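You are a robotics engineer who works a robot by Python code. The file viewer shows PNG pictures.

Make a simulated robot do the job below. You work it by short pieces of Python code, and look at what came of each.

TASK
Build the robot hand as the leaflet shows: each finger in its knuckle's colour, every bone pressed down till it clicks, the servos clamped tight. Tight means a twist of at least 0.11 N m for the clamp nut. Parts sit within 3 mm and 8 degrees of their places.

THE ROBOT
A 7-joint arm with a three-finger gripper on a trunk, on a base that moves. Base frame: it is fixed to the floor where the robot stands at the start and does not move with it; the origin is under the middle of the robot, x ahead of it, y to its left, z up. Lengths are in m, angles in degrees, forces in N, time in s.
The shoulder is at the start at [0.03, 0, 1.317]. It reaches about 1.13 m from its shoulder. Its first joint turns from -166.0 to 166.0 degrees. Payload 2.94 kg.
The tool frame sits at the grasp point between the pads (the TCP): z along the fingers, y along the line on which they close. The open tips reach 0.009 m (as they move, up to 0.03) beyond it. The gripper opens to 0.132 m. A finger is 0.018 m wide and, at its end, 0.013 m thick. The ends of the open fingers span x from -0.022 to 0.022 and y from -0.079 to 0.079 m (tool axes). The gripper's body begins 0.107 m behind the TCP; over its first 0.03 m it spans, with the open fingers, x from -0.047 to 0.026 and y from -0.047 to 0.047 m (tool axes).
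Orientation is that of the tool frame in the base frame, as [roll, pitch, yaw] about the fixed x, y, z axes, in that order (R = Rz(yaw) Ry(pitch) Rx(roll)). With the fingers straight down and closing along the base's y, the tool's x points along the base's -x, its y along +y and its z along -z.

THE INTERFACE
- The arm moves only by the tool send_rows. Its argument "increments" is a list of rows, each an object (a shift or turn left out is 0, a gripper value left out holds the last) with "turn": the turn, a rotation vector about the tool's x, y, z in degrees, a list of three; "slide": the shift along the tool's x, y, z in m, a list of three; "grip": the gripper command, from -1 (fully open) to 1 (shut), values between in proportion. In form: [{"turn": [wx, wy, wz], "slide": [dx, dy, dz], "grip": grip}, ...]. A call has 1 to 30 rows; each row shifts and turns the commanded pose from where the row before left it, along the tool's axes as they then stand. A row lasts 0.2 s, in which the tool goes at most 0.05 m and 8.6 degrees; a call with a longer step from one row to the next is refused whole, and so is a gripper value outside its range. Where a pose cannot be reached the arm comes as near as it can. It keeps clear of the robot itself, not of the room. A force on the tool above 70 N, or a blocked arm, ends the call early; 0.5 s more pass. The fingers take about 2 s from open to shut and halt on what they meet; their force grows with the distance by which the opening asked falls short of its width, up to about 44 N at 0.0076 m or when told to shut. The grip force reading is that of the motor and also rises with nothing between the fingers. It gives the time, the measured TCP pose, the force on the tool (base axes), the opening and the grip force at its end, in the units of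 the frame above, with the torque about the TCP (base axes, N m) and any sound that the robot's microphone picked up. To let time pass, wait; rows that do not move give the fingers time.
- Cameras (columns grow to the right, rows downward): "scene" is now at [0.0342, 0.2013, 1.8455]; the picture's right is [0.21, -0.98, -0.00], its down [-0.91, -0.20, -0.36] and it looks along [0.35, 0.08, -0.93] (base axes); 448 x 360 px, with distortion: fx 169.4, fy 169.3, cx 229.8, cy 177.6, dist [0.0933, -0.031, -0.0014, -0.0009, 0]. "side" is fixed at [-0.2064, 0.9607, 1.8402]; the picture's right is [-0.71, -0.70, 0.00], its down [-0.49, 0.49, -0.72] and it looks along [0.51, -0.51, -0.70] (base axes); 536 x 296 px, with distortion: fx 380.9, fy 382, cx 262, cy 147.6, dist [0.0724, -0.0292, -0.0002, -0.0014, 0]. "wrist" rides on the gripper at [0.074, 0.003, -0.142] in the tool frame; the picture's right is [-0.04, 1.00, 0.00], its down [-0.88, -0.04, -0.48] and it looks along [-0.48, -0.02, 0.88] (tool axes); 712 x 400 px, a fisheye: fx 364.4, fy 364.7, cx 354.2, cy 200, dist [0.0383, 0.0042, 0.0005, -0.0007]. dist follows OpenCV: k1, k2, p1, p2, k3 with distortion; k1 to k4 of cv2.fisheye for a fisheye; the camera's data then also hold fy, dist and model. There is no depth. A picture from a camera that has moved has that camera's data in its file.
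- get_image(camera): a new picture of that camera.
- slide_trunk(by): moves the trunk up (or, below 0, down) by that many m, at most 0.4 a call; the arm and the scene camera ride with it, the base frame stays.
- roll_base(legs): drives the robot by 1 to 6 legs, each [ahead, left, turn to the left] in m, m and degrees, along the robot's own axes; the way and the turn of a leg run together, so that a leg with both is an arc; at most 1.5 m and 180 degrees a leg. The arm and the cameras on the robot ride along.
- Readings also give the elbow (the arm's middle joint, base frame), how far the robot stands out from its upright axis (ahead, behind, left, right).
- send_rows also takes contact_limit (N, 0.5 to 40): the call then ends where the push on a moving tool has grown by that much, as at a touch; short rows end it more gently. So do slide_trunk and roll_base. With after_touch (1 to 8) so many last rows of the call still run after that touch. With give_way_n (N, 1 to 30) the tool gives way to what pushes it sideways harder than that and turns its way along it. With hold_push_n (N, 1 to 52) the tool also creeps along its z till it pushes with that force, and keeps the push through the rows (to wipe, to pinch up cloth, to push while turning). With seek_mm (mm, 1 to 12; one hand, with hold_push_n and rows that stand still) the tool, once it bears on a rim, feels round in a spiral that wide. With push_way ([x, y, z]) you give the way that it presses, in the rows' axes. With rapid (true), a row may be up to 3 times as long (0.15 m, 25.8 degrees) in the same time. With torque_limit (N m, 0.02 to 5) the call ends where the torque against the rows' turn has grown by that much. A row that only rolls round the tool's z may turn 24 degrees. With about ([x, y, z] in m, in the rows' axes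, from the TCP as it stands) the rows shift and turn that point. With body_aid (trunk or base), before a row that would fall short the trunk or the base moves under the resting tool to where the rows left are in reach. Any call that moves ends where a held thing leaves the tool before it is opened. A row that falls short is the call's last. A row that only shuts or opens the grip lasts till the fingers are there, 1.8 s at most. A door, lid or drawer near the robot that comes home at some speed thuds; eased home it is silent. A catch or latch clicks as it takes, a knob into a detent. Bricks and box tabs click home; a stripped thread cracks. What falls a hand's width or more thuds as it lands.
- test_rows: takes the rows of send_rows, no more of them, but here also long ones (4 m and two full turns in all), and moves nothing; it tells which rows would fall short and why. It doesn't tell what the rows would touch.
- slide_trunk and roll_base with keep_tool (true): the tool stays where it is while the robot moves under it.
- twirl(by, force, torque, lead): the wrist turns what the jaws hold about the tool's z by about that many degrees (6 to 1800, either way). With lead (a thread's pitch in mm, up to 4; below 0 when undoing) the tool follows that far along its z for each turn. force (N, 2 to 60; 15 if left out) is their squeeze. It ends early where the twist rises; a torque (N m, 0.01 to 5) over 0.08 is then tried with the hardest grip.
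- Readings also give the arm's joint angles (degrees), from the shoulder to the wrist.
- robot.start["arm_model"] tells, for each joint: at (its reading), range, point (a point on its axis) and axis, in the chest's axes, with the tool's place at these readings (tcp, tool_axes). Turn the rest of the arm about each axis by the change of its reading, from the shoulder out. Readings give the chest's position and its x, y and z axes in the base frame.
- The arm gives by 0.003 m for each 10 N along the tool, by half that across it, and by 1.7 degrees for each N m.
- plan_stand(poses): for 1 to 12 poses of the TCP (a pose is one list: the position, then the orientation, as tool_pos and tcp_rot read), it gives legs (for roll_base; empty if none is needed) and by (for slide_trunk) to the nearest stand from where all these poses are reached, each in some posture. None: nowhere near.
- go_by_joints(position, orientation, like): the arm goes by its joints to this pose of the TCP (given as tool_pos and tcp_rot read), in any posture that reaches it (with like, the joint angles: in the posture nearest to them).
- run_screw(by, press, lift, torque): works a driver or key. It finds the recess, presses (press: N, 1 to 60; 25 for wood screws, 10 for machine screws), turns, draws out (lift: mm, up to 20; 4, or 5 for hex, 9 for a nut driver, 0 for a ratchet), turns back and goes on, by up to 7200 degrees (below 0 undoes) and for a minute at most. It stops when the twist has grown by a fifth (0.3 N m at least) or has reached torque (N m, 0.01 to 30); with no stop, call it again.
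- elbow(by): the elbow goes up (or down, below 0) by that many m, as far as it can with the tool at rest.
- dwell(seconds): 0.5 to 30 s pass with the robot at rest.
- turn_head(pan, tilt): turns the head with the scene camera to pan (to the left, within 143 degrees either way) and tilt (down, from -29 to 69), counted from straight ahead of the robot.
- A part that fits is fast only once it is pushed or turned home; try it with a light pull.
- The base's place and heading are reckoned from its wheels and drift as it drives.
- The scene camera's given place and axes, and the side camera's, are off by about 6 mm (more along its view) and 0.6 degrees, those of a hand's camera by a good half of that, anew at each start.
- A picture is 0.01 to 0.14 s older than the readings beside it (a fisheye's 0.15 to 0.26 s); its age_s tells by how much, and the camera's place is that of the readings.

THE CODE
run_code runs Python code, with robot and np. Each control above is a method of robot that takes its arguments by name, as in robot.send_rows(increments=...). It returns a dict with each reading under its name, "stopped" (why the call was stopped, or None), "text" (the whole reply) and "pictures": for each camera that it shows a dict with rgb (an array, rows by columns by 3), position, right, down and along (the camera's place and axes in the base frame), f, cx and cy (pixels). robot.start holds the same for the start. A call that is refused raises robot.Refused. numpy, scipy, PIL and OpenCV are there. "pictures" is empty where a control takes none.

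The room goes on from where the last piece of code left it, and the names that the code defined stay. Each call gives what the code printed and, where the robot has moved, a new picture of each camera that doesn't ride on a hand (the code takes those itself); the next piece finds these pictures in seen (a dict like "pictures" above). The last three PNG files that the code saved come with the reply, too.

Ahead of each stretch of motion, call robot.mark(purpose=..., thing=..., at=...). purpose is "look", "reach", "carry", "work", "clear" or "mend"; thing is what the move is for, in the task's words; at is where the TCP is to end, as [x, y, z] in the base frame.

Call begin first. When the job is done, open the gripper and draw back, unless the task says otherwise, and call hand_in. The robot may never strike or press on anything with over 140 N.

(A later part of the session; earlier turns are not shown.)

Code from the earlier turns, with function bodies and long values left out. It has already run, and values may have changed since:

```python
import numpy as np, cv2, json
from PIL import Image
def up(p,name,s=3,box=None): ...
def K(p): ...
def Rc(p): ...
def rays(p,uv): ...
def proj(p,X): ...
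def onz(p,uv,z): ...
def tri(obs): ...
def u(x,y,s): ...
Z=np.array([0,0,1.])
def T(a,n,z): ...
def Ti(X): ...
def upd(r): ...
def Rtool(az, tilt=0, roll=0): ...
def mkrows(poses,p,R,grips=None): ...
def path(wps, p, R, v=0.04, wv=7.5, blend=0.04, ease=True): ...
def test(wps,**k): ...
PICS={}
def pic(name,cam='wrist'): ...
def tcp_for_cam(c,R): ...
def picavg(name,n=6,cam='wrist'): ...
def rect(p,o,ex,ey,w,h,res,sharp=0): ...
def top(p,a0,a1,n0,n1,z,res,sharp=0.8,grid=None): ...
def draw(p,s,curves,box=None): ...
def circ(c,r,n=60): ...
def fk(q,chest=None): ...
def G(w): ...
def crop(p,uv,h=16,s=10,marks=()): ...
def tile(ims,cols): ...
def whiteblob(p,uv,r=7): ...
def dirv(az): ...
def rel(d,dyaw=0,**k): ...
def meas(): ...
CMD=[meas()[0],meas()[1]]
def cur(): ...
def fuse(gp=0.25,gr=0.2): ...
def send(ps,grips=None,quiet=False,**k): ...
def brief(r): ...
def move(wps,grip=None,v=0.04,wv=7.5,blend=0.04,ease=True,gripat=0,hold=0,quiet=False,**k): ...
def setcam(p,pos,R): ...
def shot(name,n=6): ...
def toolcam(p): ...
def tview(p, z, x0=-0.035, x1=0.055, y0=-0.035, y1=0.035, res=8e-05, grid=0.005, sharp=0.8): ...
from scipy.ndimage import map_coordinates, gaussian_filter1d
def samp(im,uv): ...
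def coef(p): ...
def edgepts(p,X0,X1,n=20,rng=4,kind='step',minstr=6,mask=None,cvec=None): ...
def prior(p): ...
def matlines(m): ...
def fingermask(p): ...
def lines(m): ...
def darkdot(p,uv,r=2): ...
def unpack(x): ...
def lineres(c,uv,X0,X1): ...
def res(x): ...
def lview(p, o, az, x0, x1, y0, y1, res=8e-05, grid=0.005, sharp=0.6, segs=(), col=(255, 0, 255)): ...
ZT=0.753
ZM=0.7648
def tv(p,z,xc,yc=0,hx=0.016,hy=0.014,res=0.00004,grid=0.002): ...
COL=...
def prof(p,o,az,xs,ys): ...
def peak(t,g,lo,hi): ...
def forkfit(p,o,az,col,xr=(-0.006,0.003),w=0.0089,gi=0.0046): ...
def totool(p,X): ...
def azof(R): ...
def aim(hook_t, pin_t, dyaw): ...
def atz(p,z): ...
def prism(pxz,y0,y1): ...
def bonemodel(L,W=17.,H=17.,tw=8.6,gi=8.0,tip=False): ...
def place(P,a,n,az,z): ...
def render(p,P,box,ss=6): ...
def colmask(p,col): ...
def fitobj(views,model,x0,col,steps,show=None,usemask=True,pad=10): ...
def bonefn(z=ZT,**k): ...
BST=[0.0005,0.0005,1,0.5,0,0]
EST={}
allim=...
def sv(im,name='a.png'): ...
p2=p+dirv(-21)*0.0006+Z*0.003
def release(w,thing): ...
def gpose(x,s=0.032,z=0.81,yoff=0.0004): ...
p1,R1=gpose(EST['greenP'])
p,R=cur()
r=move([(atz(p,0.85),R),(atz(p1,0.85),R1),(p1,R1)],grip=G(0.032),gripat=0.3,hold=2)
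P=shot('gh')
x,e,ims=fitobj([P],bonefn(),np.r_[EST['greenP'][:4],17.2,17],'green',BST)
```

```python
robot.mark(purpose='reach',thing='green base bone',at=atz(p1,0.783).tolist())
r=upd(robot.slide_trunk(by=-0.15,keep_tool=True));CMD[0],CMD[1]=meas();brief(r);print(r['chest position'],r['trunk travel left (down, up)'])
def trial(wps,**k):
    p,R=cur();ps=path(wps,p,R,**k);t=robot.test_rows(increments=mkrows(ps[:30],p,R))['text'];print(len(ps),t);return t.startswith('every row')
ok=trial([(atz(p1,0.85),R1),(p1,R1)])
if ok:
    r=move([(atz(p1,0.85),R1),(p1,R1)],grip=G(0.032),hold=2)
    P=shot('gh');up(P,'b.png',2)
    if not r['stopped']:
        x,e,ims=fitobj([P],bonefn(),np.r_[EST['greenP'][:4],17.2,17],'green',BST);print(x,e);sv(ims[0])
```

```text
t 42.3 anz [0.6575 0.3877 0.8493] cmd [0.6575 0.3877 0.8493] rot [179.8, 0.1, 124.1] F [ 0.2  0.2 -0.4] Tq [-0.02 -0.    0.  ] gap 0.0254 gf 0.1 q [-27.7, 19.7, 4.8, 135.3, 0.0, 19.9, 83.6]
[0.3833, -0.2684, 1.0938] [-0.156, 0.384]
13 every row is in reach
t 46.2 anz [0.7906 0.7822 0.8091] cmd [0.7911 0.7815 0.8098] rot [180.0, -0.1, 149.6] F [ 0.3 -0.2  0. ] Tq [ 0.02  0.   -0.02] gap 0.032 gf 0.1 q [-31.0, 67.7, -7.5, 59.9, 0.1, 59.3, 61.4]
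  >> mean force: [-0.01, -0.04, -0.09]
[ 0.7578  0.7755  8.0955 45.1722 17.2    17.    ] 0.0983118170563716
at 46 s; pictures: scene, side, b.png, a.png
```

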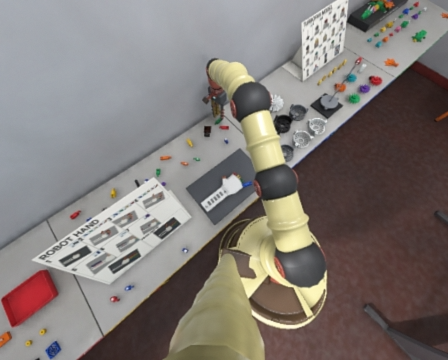

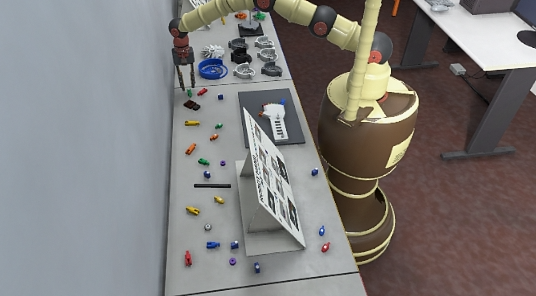

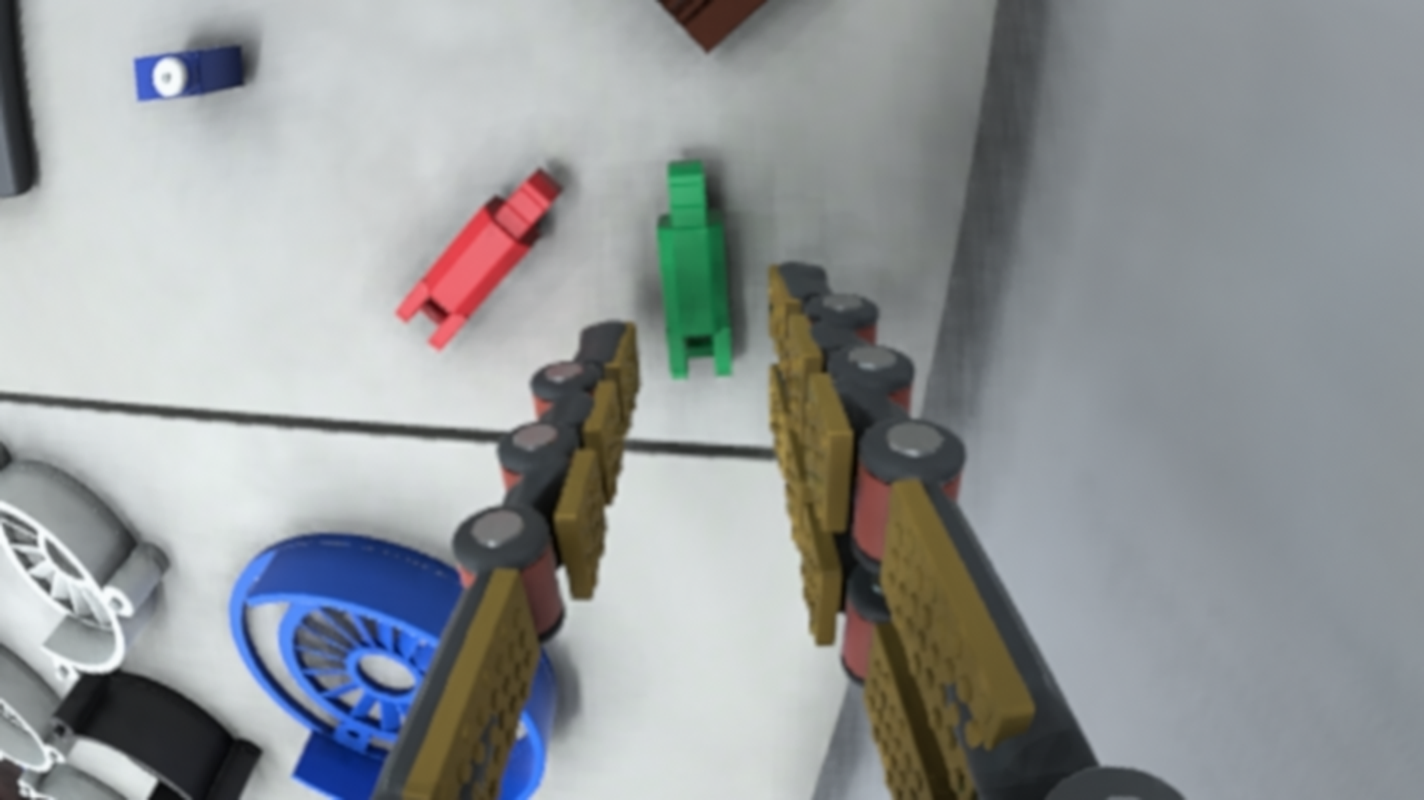

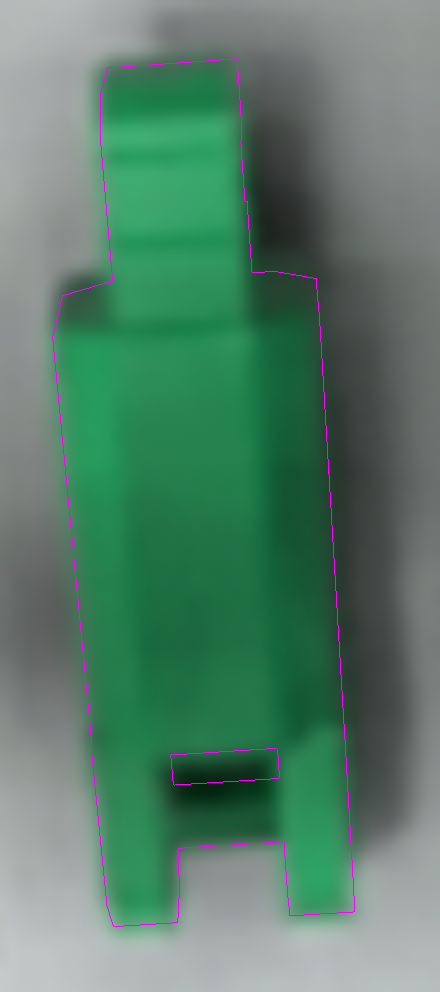

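```python
def toolprof(p,z,xs,ys):
    X=np.stack(np.broadcast_arrays(xs[:,None],ys[None,:],z),-1);uv=proj(toolcam(p),X.reshape(-1,3)).reshape(len(xs),len(ys),2);return samp(coef(p),uv)
def hookmeas(p,ztop,xg,col,sep=0.0056,tw=0.0043):
    ys=np.arange(-0.008,0.009,0.00005);v=(toolprof(p,ztop,np.linspace(xg-0.003,xg+0.003,9),ys)@COL[col]).mean(0);g=gaussian_filter1d(v,4,order=1)
    yl,yr=peak(ys,g,-tw-0.002,-tw+0.0025),peak(ys,-g,tw-0.002,tw+0.0025);yc=(yl+yr)/2
    xs=np.arange(xg-0.008,xg+0.008,0.00005);v=toolprof(p,ztop,xs,yc+np.linspace(-0.0028,0.0028,13)).mean((1,2));g=gaussian_filter1d(np.log(v),6,order=2)
    k=int(round(sep/2/0.00005));g2=np.roll(g,k)+np.roll(g,-k);xc=peak(xs,g2,xg-0.0024,xg+0.0024)
    a,b=peak(xs,g,xc-sep/2-0.001,xc-sep/2+0.001),peak(xs,g,xc+sep/2-0.001,xc+sep/2+0.001)
    print('hook x %.2f (lines %.2f %.2f) y %.2f (w %.2f)'%(xc*1e3,a*1e3,b*1e3,yc*1e3,(yr-yl)*1e3));return np.array([xc,yc])
hookmeas(PICS['b1g'],0.0139,0.031,'blue')
def grasp(x,thing,s=0.0315,z=0.783,w=0.008,yoff=0.0004):
    p1,R1=gpose(x,s,z,yoff);p,R=cur()
    robot.mark(purpose='reach',thing=thing,at=p1.tolist())
    ps=[(atz(p1,p[2]-0.005),R1)]+path([(p1,R1)],atz(p1,p[2]-0.005),R1,v=0.012);n=len(ps)
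    return send(ps+[ps[-1]]*3,[None]*(n+1)+[G(w),None])
EST['greenP']=x
r=grasp(x,'green base bone')
P=shot('gg');zg=CMD[0][2];hk=hookmeas(P,zg-ZT-0.016,0.0315,'green');sv(tile([tview(P,zg-ZT-0.016),tv(P,zg-ZT-0.016,0.028)],2))
```

```text
hook x 30.89 (lines 28.10 33.68) y 0.43 (w 8.98)
t 48.8 anz [0.7884 0.7787 0.7816] cmd [0.7889 0.7794 0.7827] rot [-179.9, 0.0, 151.1] F [-0.4 -1.2  0.5] Tq [-0.01  0.02 -0.02] gap 0.0167 gf 34.6 q [-31.1, 68.7, -6.4, 60.0, 0.0, 57.3, 60.0]
  >> mean force: [-0.24, 0.15, -0.01]
hook x 31.09 (lines 28.26 33.91) y 0.45 (w 9.00)
at 49 s; pictures: scene, side, a.png
```

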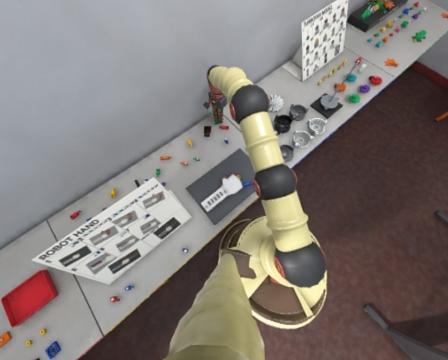

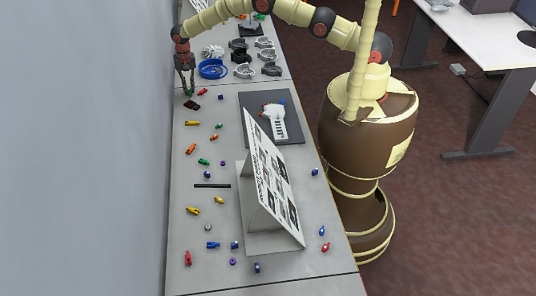

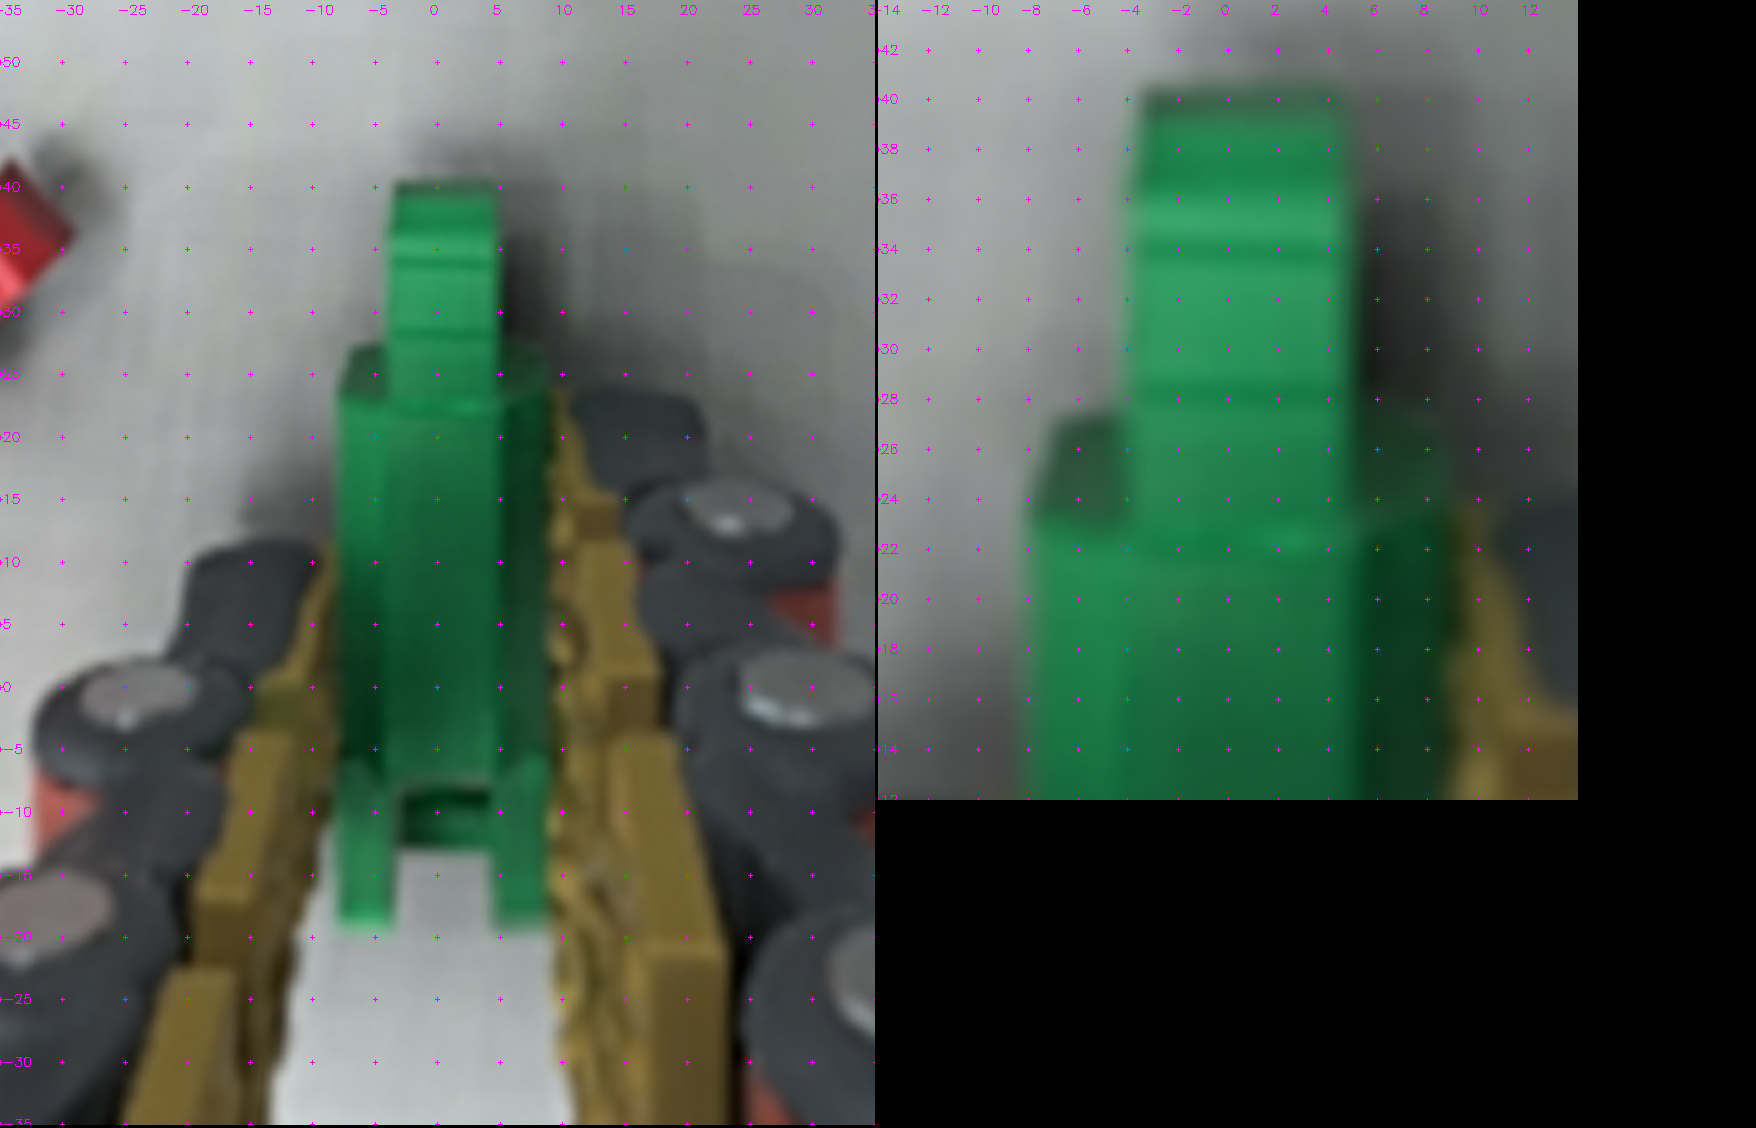

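```python
KN3={'blue':(0.6158,0.3617,-20.9),'green':(0.625,0.3883,-6.9),'yellow':(0.6282,0.4156,5.2),'red':(0.6221,0.442,19.2),'orange':(0.5635,0.466,59.2)}
def carry(pin,hk,zg,thing,zh=0.0172,ztr=0.85,via=()):
    R2=Rtool(pin[2]);zf=ZM+zg-ZT;p2=T(pin[0],pin[1],zf+zh)-R2.apply([hk[0],hk[1],0]);p,R=cur()
    robot.mark(purpose='carry',thing=thing,at=atz(p2,zf).tolist())
    wps=[(atz(p,ztr),R)]+list(via)+[(atz(p2,ztr),R2),(p2,R2)]
    if not trial(wps): raise Exception('not in reach')
    return move(wps,hold=2)
def forkt(p,zc,col,xg,yg=0.0004,w=0.0088):
    # the target fork in the tool frame: outer cheek edges, and the end of the cheeks' flat tops
    z=CMD[0][2]-zc if 'ztool' not in p else p['ztool']-zc
    ys=np.arange(-0.014,0.015,0.00005);v=toolprof(p,z,np.linspace(xg-0.002,xg+0.005,15),ys);v=(v@COL[col]).mean(0);g=gaussian_filter1d(v,4,order=1)
    yl,yr=peak(ys,g,yg-w-0.0025,yg-w+0.002),peak(ys,-g,yg+w-0.002,yg+w+0.0025);yc=(yl+yr)/2
    xs=np.arange(xg-0.012,xg+0.004,0.00005);out=[]
    for sg in(-1,1):
        v=toolprof(p,z,xs,yc+sg*(w-0.0016)+np.linspace(-0.0006,0.0006,5)).mean(1);g=gaussian_filter1d(v@COL[col],5,order=1);g2=gaussian_filter1d(np.log(v.mean(1)),5,order=1)
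        out+=[peak(xs,g,xg-0.0095,xg-0.0045),peak(xs,g2,xg-0.0055,xg-0.001)]
    print('fork y %.2f (w %.2f) ends %.2f %.2f flats %.2f %.2f'%(yc*1e3,(yr-yl)*1e3,out[0]*1e3,out[2]*1e3,out[1]*1e3,out[3]*1e3))
    return np.array([(out[0]+out[2])/2+0.0064,yc,z])
r=carry(KN3['green'],hk,zg,'green base bone')
P=shot('gk');hk=hookmeas(P,zg-ZT-0.016,hk[0],'green');t=forkt(P,0.7785,'green',hk[0]);print(t)
sv(tile([tv(P,zg-ZT-0.016,0.028),tv(P,t[2],0.032,hy=0.03)],2));up(P,'b.png',2)
```

```text
15 every row is in reach
t 53.1 anz [0.657  0.3834 0.8093] cmd [0.6561 0.3839 0.8111] rot [-180.0, 0.0, 135.9] F [-0.1  0.3 -0.3] Tq [ 0.01  0.01 -0.01] gap 0.0167 gf 34.5 q [-27.5, 18.7, 16.1, 129.6, 0.3, 15.3, 71.3]
  >> mean force: [0.2, 0.09, -0.42]
hook x 31.08 (lines 28.26 33.90) y 0.33 (w 9.29)
fork y 1.75 (w 17.80) ends 24.53 24.25 flats 27.28 27.31
[0.0308 0.0017 0.0326]
at 53 s; pictures: scene, side, a.png, b.png
```

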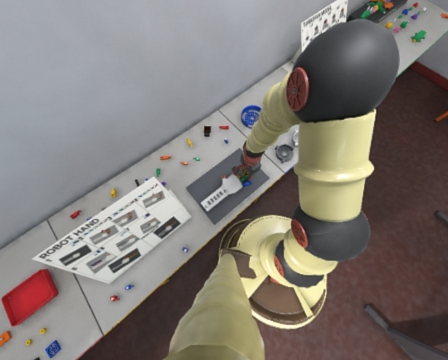

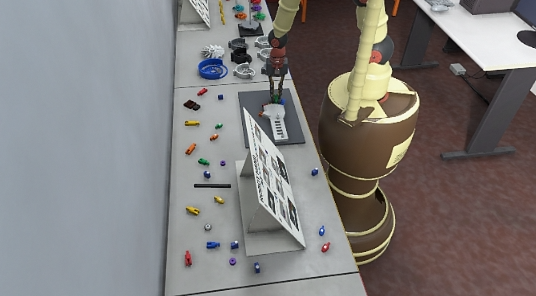

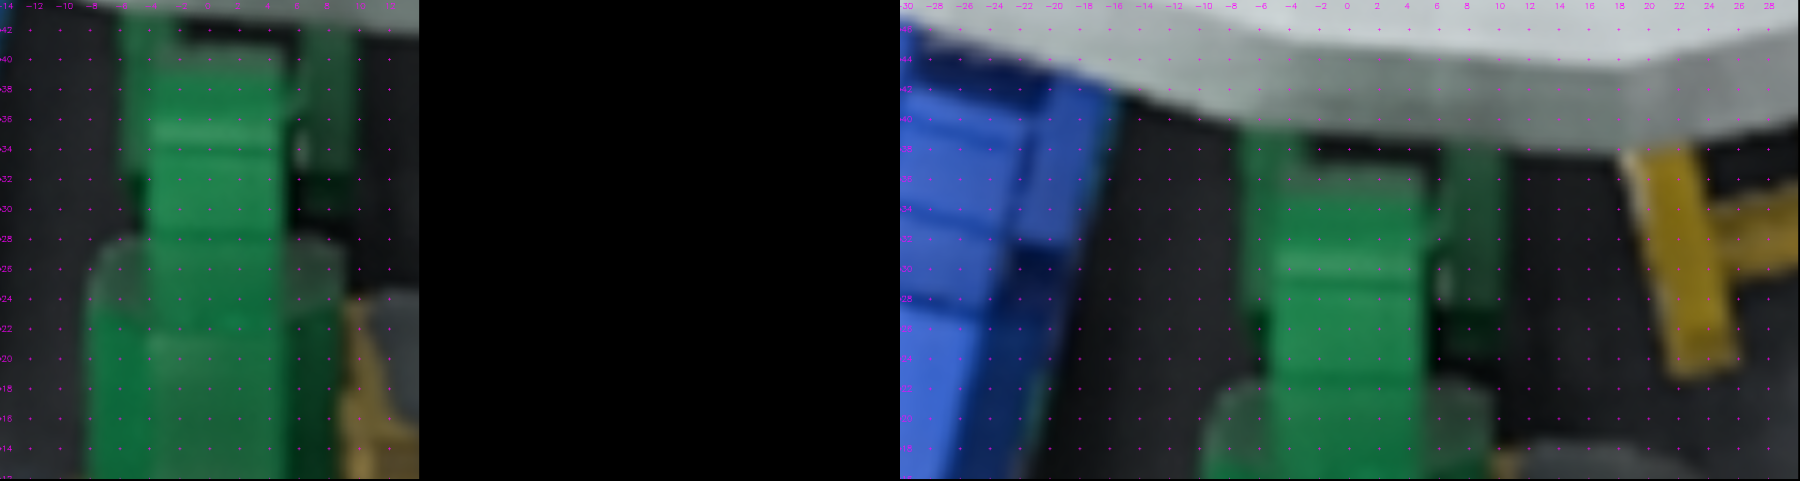

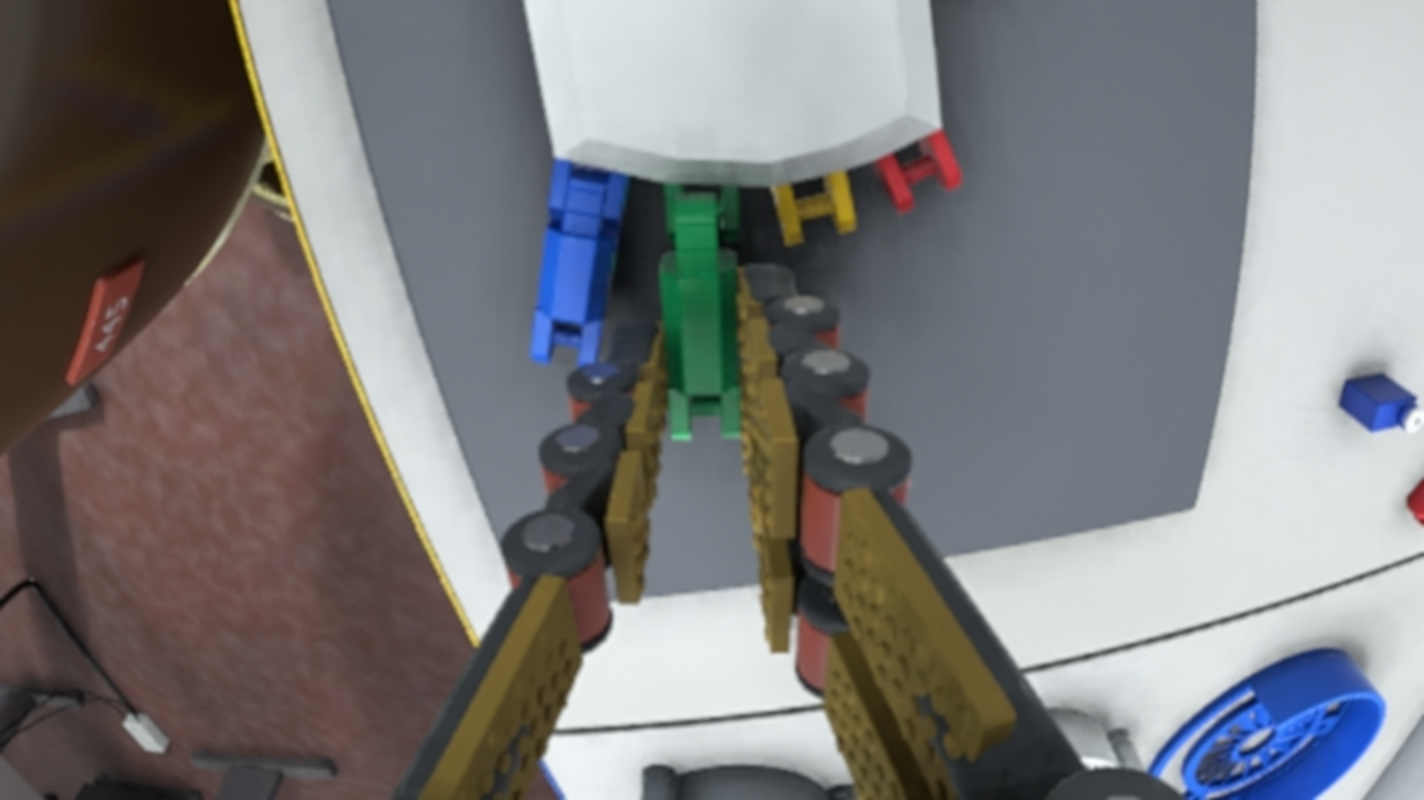

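```python
def press(hk,t,zg,thing,dyaw=0,lim=22,over=0.0006,back=0.0003):
    p2,R2=aim([hk[0]+back,hk[1]],t,dyaw);zf=ZM+zg-ZT;z0=CMD[0][2]
    robot.mark(purpose='work',thing=thing+': press it down till it clicks',at=atz(p2,zf).tolist())
    zs=[z0-0.0007]+list(np.linspace(z0-0.002,zf-over,7))
    ps=[(atz(p2,z),R2) for z in zs]
    return send(ps+[ps[-1]]*2,contact_limit=lim)
r=press(hk,t,zg,'green base bone')
P=shot('gq');sv(tile([tview(P,zg-ZT-0.016),tv(P,zg-ZT-0.016,0.028)],2))
```

```text
t 55.2 anz [0.6558 0.3848 0.7934] cmd [0.6569 0.3853 0.7938] rot [-179.9, 0.0, 136.0] F [ 1.5 -3.4  1.4] Tq [-0.07 -0.    0.06] gap 0.0167 gf 34.8 q [-27.7, 20.6, 17.2, 128.6, -0.1, 13.5, 71.7]
  >> mean force: [0.03, -3.85, 2.24]
  >> heard: snap
at 55 s; pictures: scene, side, a.png
```

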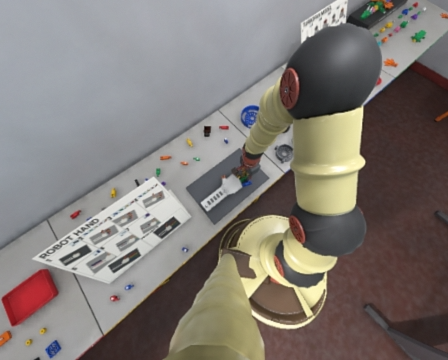

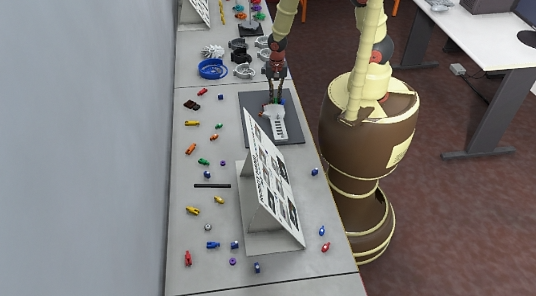

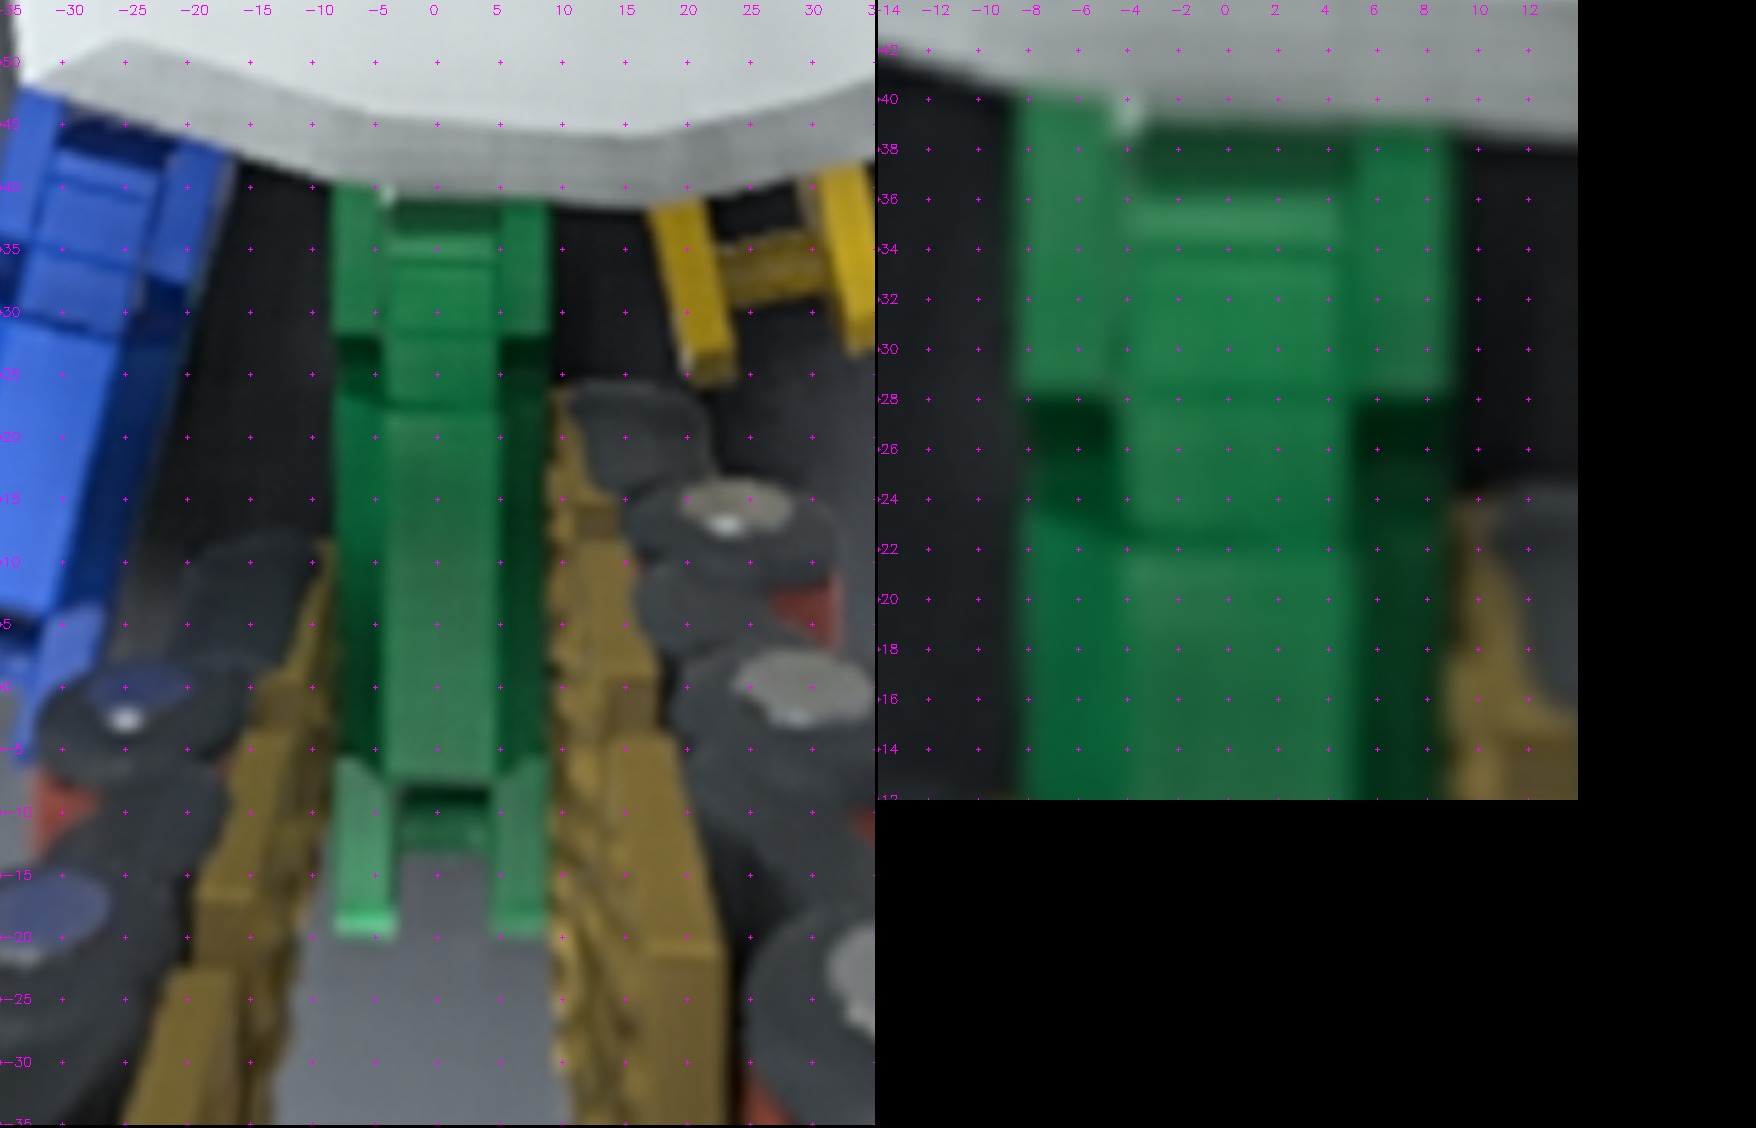

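```python
def goto_pick(key,col,thing,s=0.0315,w=0.032,z=0.81,ztr=0.85,via=(),fn=None,W=17.2,H=17,gripat=0.25):
    p1,R1=gpose(EST[key],s,z);p,R=cur()
    wps=[(atz(p,ztr),R)]+list(via)+[(atz(p1,ztr),R1),(p1,R1)]
    if not trial(wps): raise Exception('not in reach')
    robot.mark(purpose='reach',thing=thing,at=atz(p1,0.783).tolist())
    r=move(wps,grip=G(w),gripat=gripat,hold=2)
    P=shot(key+'h');up(P,'b.png',1.6)
    if r['stopped']: return None
    x,e,ims=fitobj([P],fn or bonefn(),np.r_[EST[key][:4],W,H],col,BST);print('fit',x,round(e,3),'was',EST[key]);sv(ims[0]);EST[key]=x;return x
r=release(0.021,'green base bone');brief(r)
x=goto_pick('yellowP','yellow','yellow base bone',s=0.034)
```

```text
t 56.3 anz [0.6563 0.3834 0.7933] cmd [0.6567 0.3848 0.7937] rot [-179.8, 0.0, 136.0] F [ 0.4 -0.2 -0.2] Tq [ 0.03  0.01 -0.02] gap 0.0212 gf 0.4 q [-27.7, 20.7, 17.2, 128.5, 0.0, 13.6, 71.6]
  >> mean force: [-0.09, -1.45, 0.93]
15 every row is in reach
t 59.9 anz [0.5547 0.7804 0.8084] cmd [0.5546 0.7791 0.8096] rot [-179.8, -0.1, -137.7] F [0.4 0.6 0.3] Tq [-0.03  0.02  0.  ] gap 0.0324 gf 0.1 q [-48.1, 55.1, 2.4, 70.9, -0.3, 51.2, 5.9]
  >> mean force: [0.11, -0.35, -0.3]
fit [ 0.5487  0.744  80.3917 49.1115 17.2    17.    ] 0.103 was [ 0.5481  0.7453 79.6241 45.9172 16.1411 18.4412]
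at 60 s; pictures: scene, side, b.png, a.png
```

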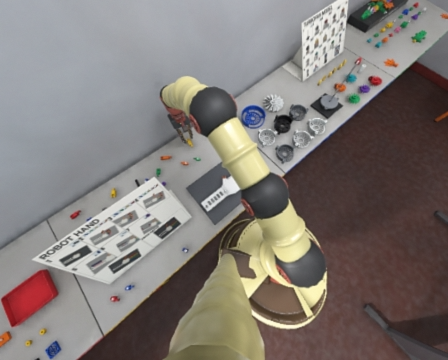

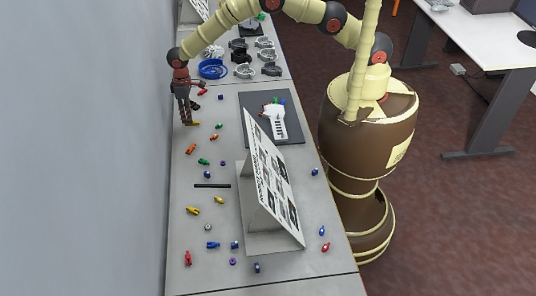

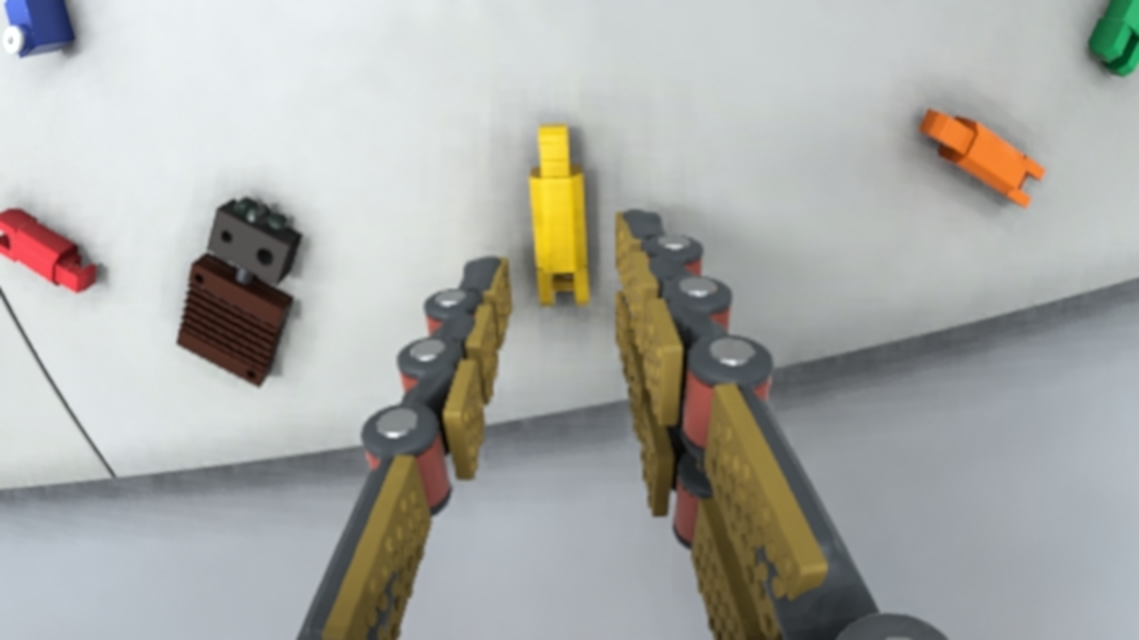

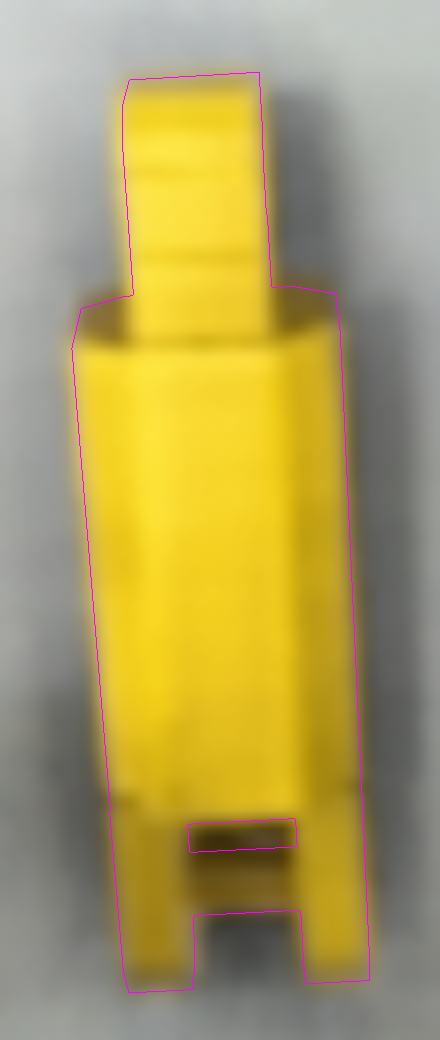

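```python
def pick_carry(key,col,thing,pin,s=0.0315,wexp=0.017,htop=0.016,via=(),ztr=0.85,zc=0.7785,fw=0.0088,tw=0.0043):
    global hk,zg,t,P
    r=grasp(EST[key],thing,s=s,w=wexp-0.009)
    P=shot(key+'g');zg=CMD[0][2];hk=hookmeas(P,zg-ZT-htop,s-0.0004,col,tw=tw);i1=tview(P,zg-ZT-htop,res=0.00012)
    if r['stopped'] or abs(r['finger_gap']-wexp)>0.002 or abs(hk[1]-0.0004)>0.001: sv(i1);print('CHECK');return
    r=carry(pin,hk,zg,thing,via=via,ztr=ztr)
    P=shot(key+'k');hk=hookmeas(P,zg-ZT-htop,hk[0],col,tw=tw);t=forkt(P,zc,col,hk[0],w=fw);print('pin',t)
    sv(np.concatenate([cv2.resize(i1,(int(i1.shape[1]*800/i1.shape[0]),800)),tv(P,t[2],round(hk[0],3),hy=0.022)[:800]],1));up(P,'b.png',1.6)
pick_carry('yellowP','yellow','yellow base bone',KN3['yellow'],s=0.034)
```

```text
t 62.8 anz [0.554  0.7777 0.783 ] cmd [0.5546 0.7775 0.783 ] rot [179.8, 0.0, -136.6] F [-0.6  0.4  0. ] Tq [0.01 0.01 0.  ] gap 0.017 gf 33.3 q [-47.9, 56.5, 3.4, 70.7, 0.3, 49.0, 4.4]
  >> mean force: [0.03, -0.14, -0.13]
hook x 34.42 (lines 31.54 37.28) y 0.43 (w 8.95)
14 every row is in reach
t 66.1 anz [0.6633 0.4192 0.8112] cmd [0.6627 0.4185 0.8118] rot [-179.9, -0.1, 148.4] F [ 0.2 -0.6  0. ] Tq [ 0.01 -0.01  0.  ] gap 0.017 gf 33.4 q [-28.9, 17.4, 21.5, 121.1, 0.0, 19.9, 60.5]
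  >> mean force: [0.36, 0.18, -0.42]
hook x 33.97 (lines 31.16 36.78) y 0.40 (w 9.25)
fork y -0.27 (w 17.64) ends 27.39 27.41 flats 30.13 32.38
pin [ 0.0338 -0.0003  0.0333]
at 66 s; pictures: scene, side, a.png, b.png
```

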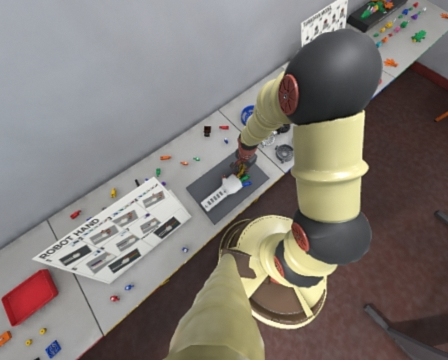

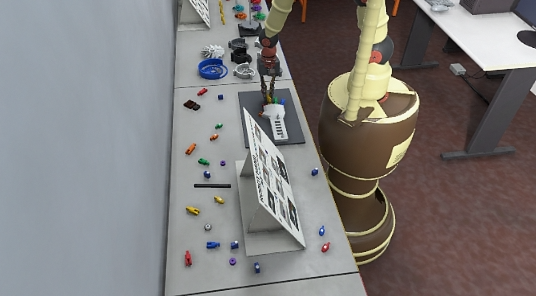

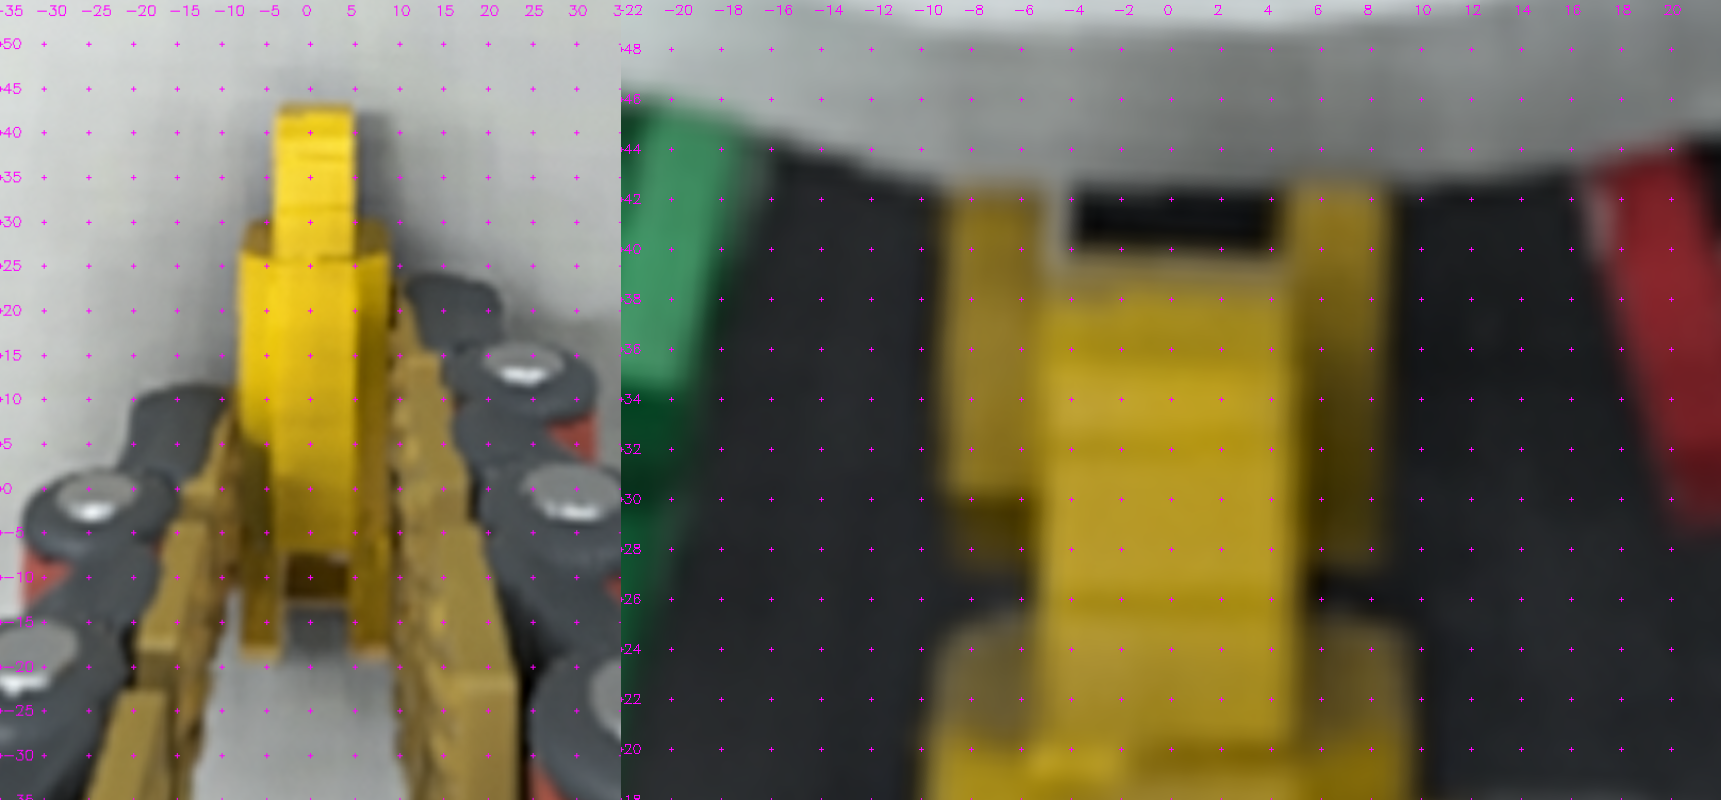

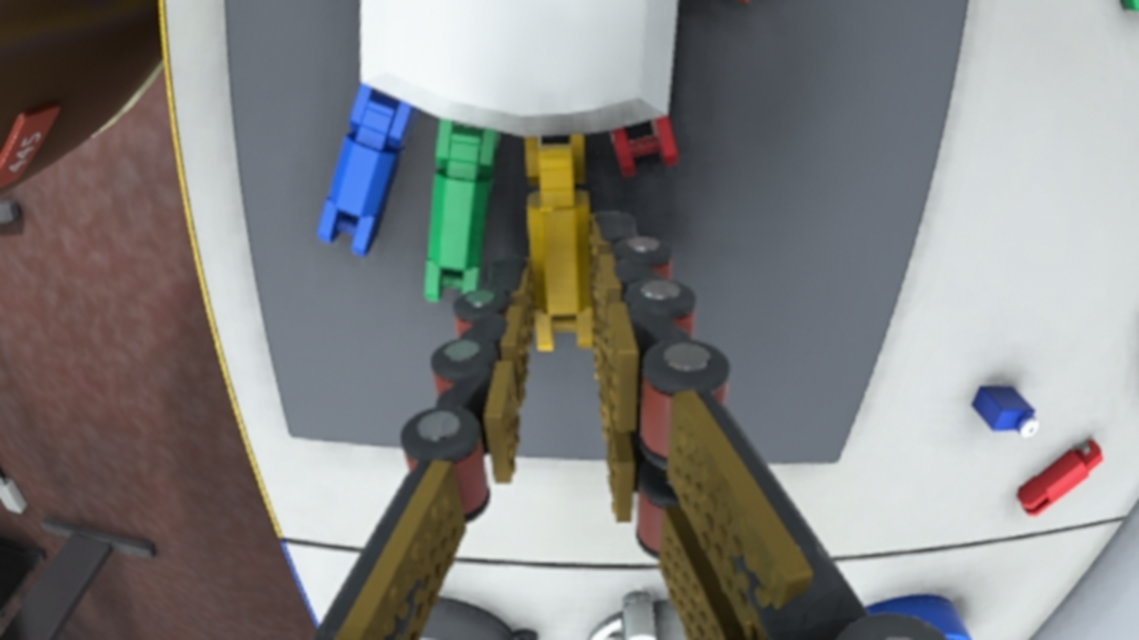

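```python
x,e,ims=fitobj([PICS['gh']],bonefn(),np.r_[EST['redP'][:4],17.2,17],'red',BST);print(x,e);EST['redP']=x
r=press(hk,t,zg,'yellow base bone')
P=shot('yq');sv(tview(P,zg-ZT-0.016,res=0.00012),'c.png')
if 'snap' in r['text'] and not r['stopped']:
    r=release(0.0205,'yellow base bone');brief(r)
    x=goto_pick('redP','red','red base bone',s=0.032)
```

```text
[  0.7627   0.7336 -41.64    43.9928  17.2     17.    ] 0.0614867130991606
t 68.3 anz [0.6624 0.4178 0.7953] cmd [0.6632 0.4179 0.7942] rot [179.8, -0.2, 148.0] F [-3.2  3.5  2.2] Tq [ 0.09  0.13 -0.16] gap 0.0163 gf 33.3 q [-28.5, 18.9, 22.7, 120.6, 1.2, 17.5, 59.5]
  >> mean force: [-0.04, 4.81, 2.3]
  >> heard: snap
t 70.2 anz [0.6623 0.4176 0.795 ] cmd [0.663  0.4178 0.7944] rot [179.9, -0.2, 147.8] F [-0.7  0.1 -0.2] Tq [ 0.01 -0.03 -0.01] gap 0.0207 gf 0.0 q [-28.6, 19.0, 22.7, 120.5, 1.0, 17.6, 59.8]
  >> mean force: [-0.43, 1.03, -0.52]
12 every row is in reach
t 73.3 anz [0.7862 0.7127 0.8108] cmd [0.7863 0.7122 0.8102] rot [179.7, 0.1, 101.4] F [-0.4 -0.2 -0.1] Tq [-0.01  0.02 -0.01] gap 0.0325 gf 0.1 q [-29.5, 51.5, 7.5, 70.3, -0.3, 50.1, 108.4]
  >> mean force: [0.26, 0.12, 0.07]
fit [  0.7624   0.7323 -41.5362  44.037   17.2     17.    ] 0.084 was [  0.7627   0.7336 -41.64    43.9928  17.2     17.    ]
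at 73 s; pictures: scene, side, c.png, b.png, a.png
```

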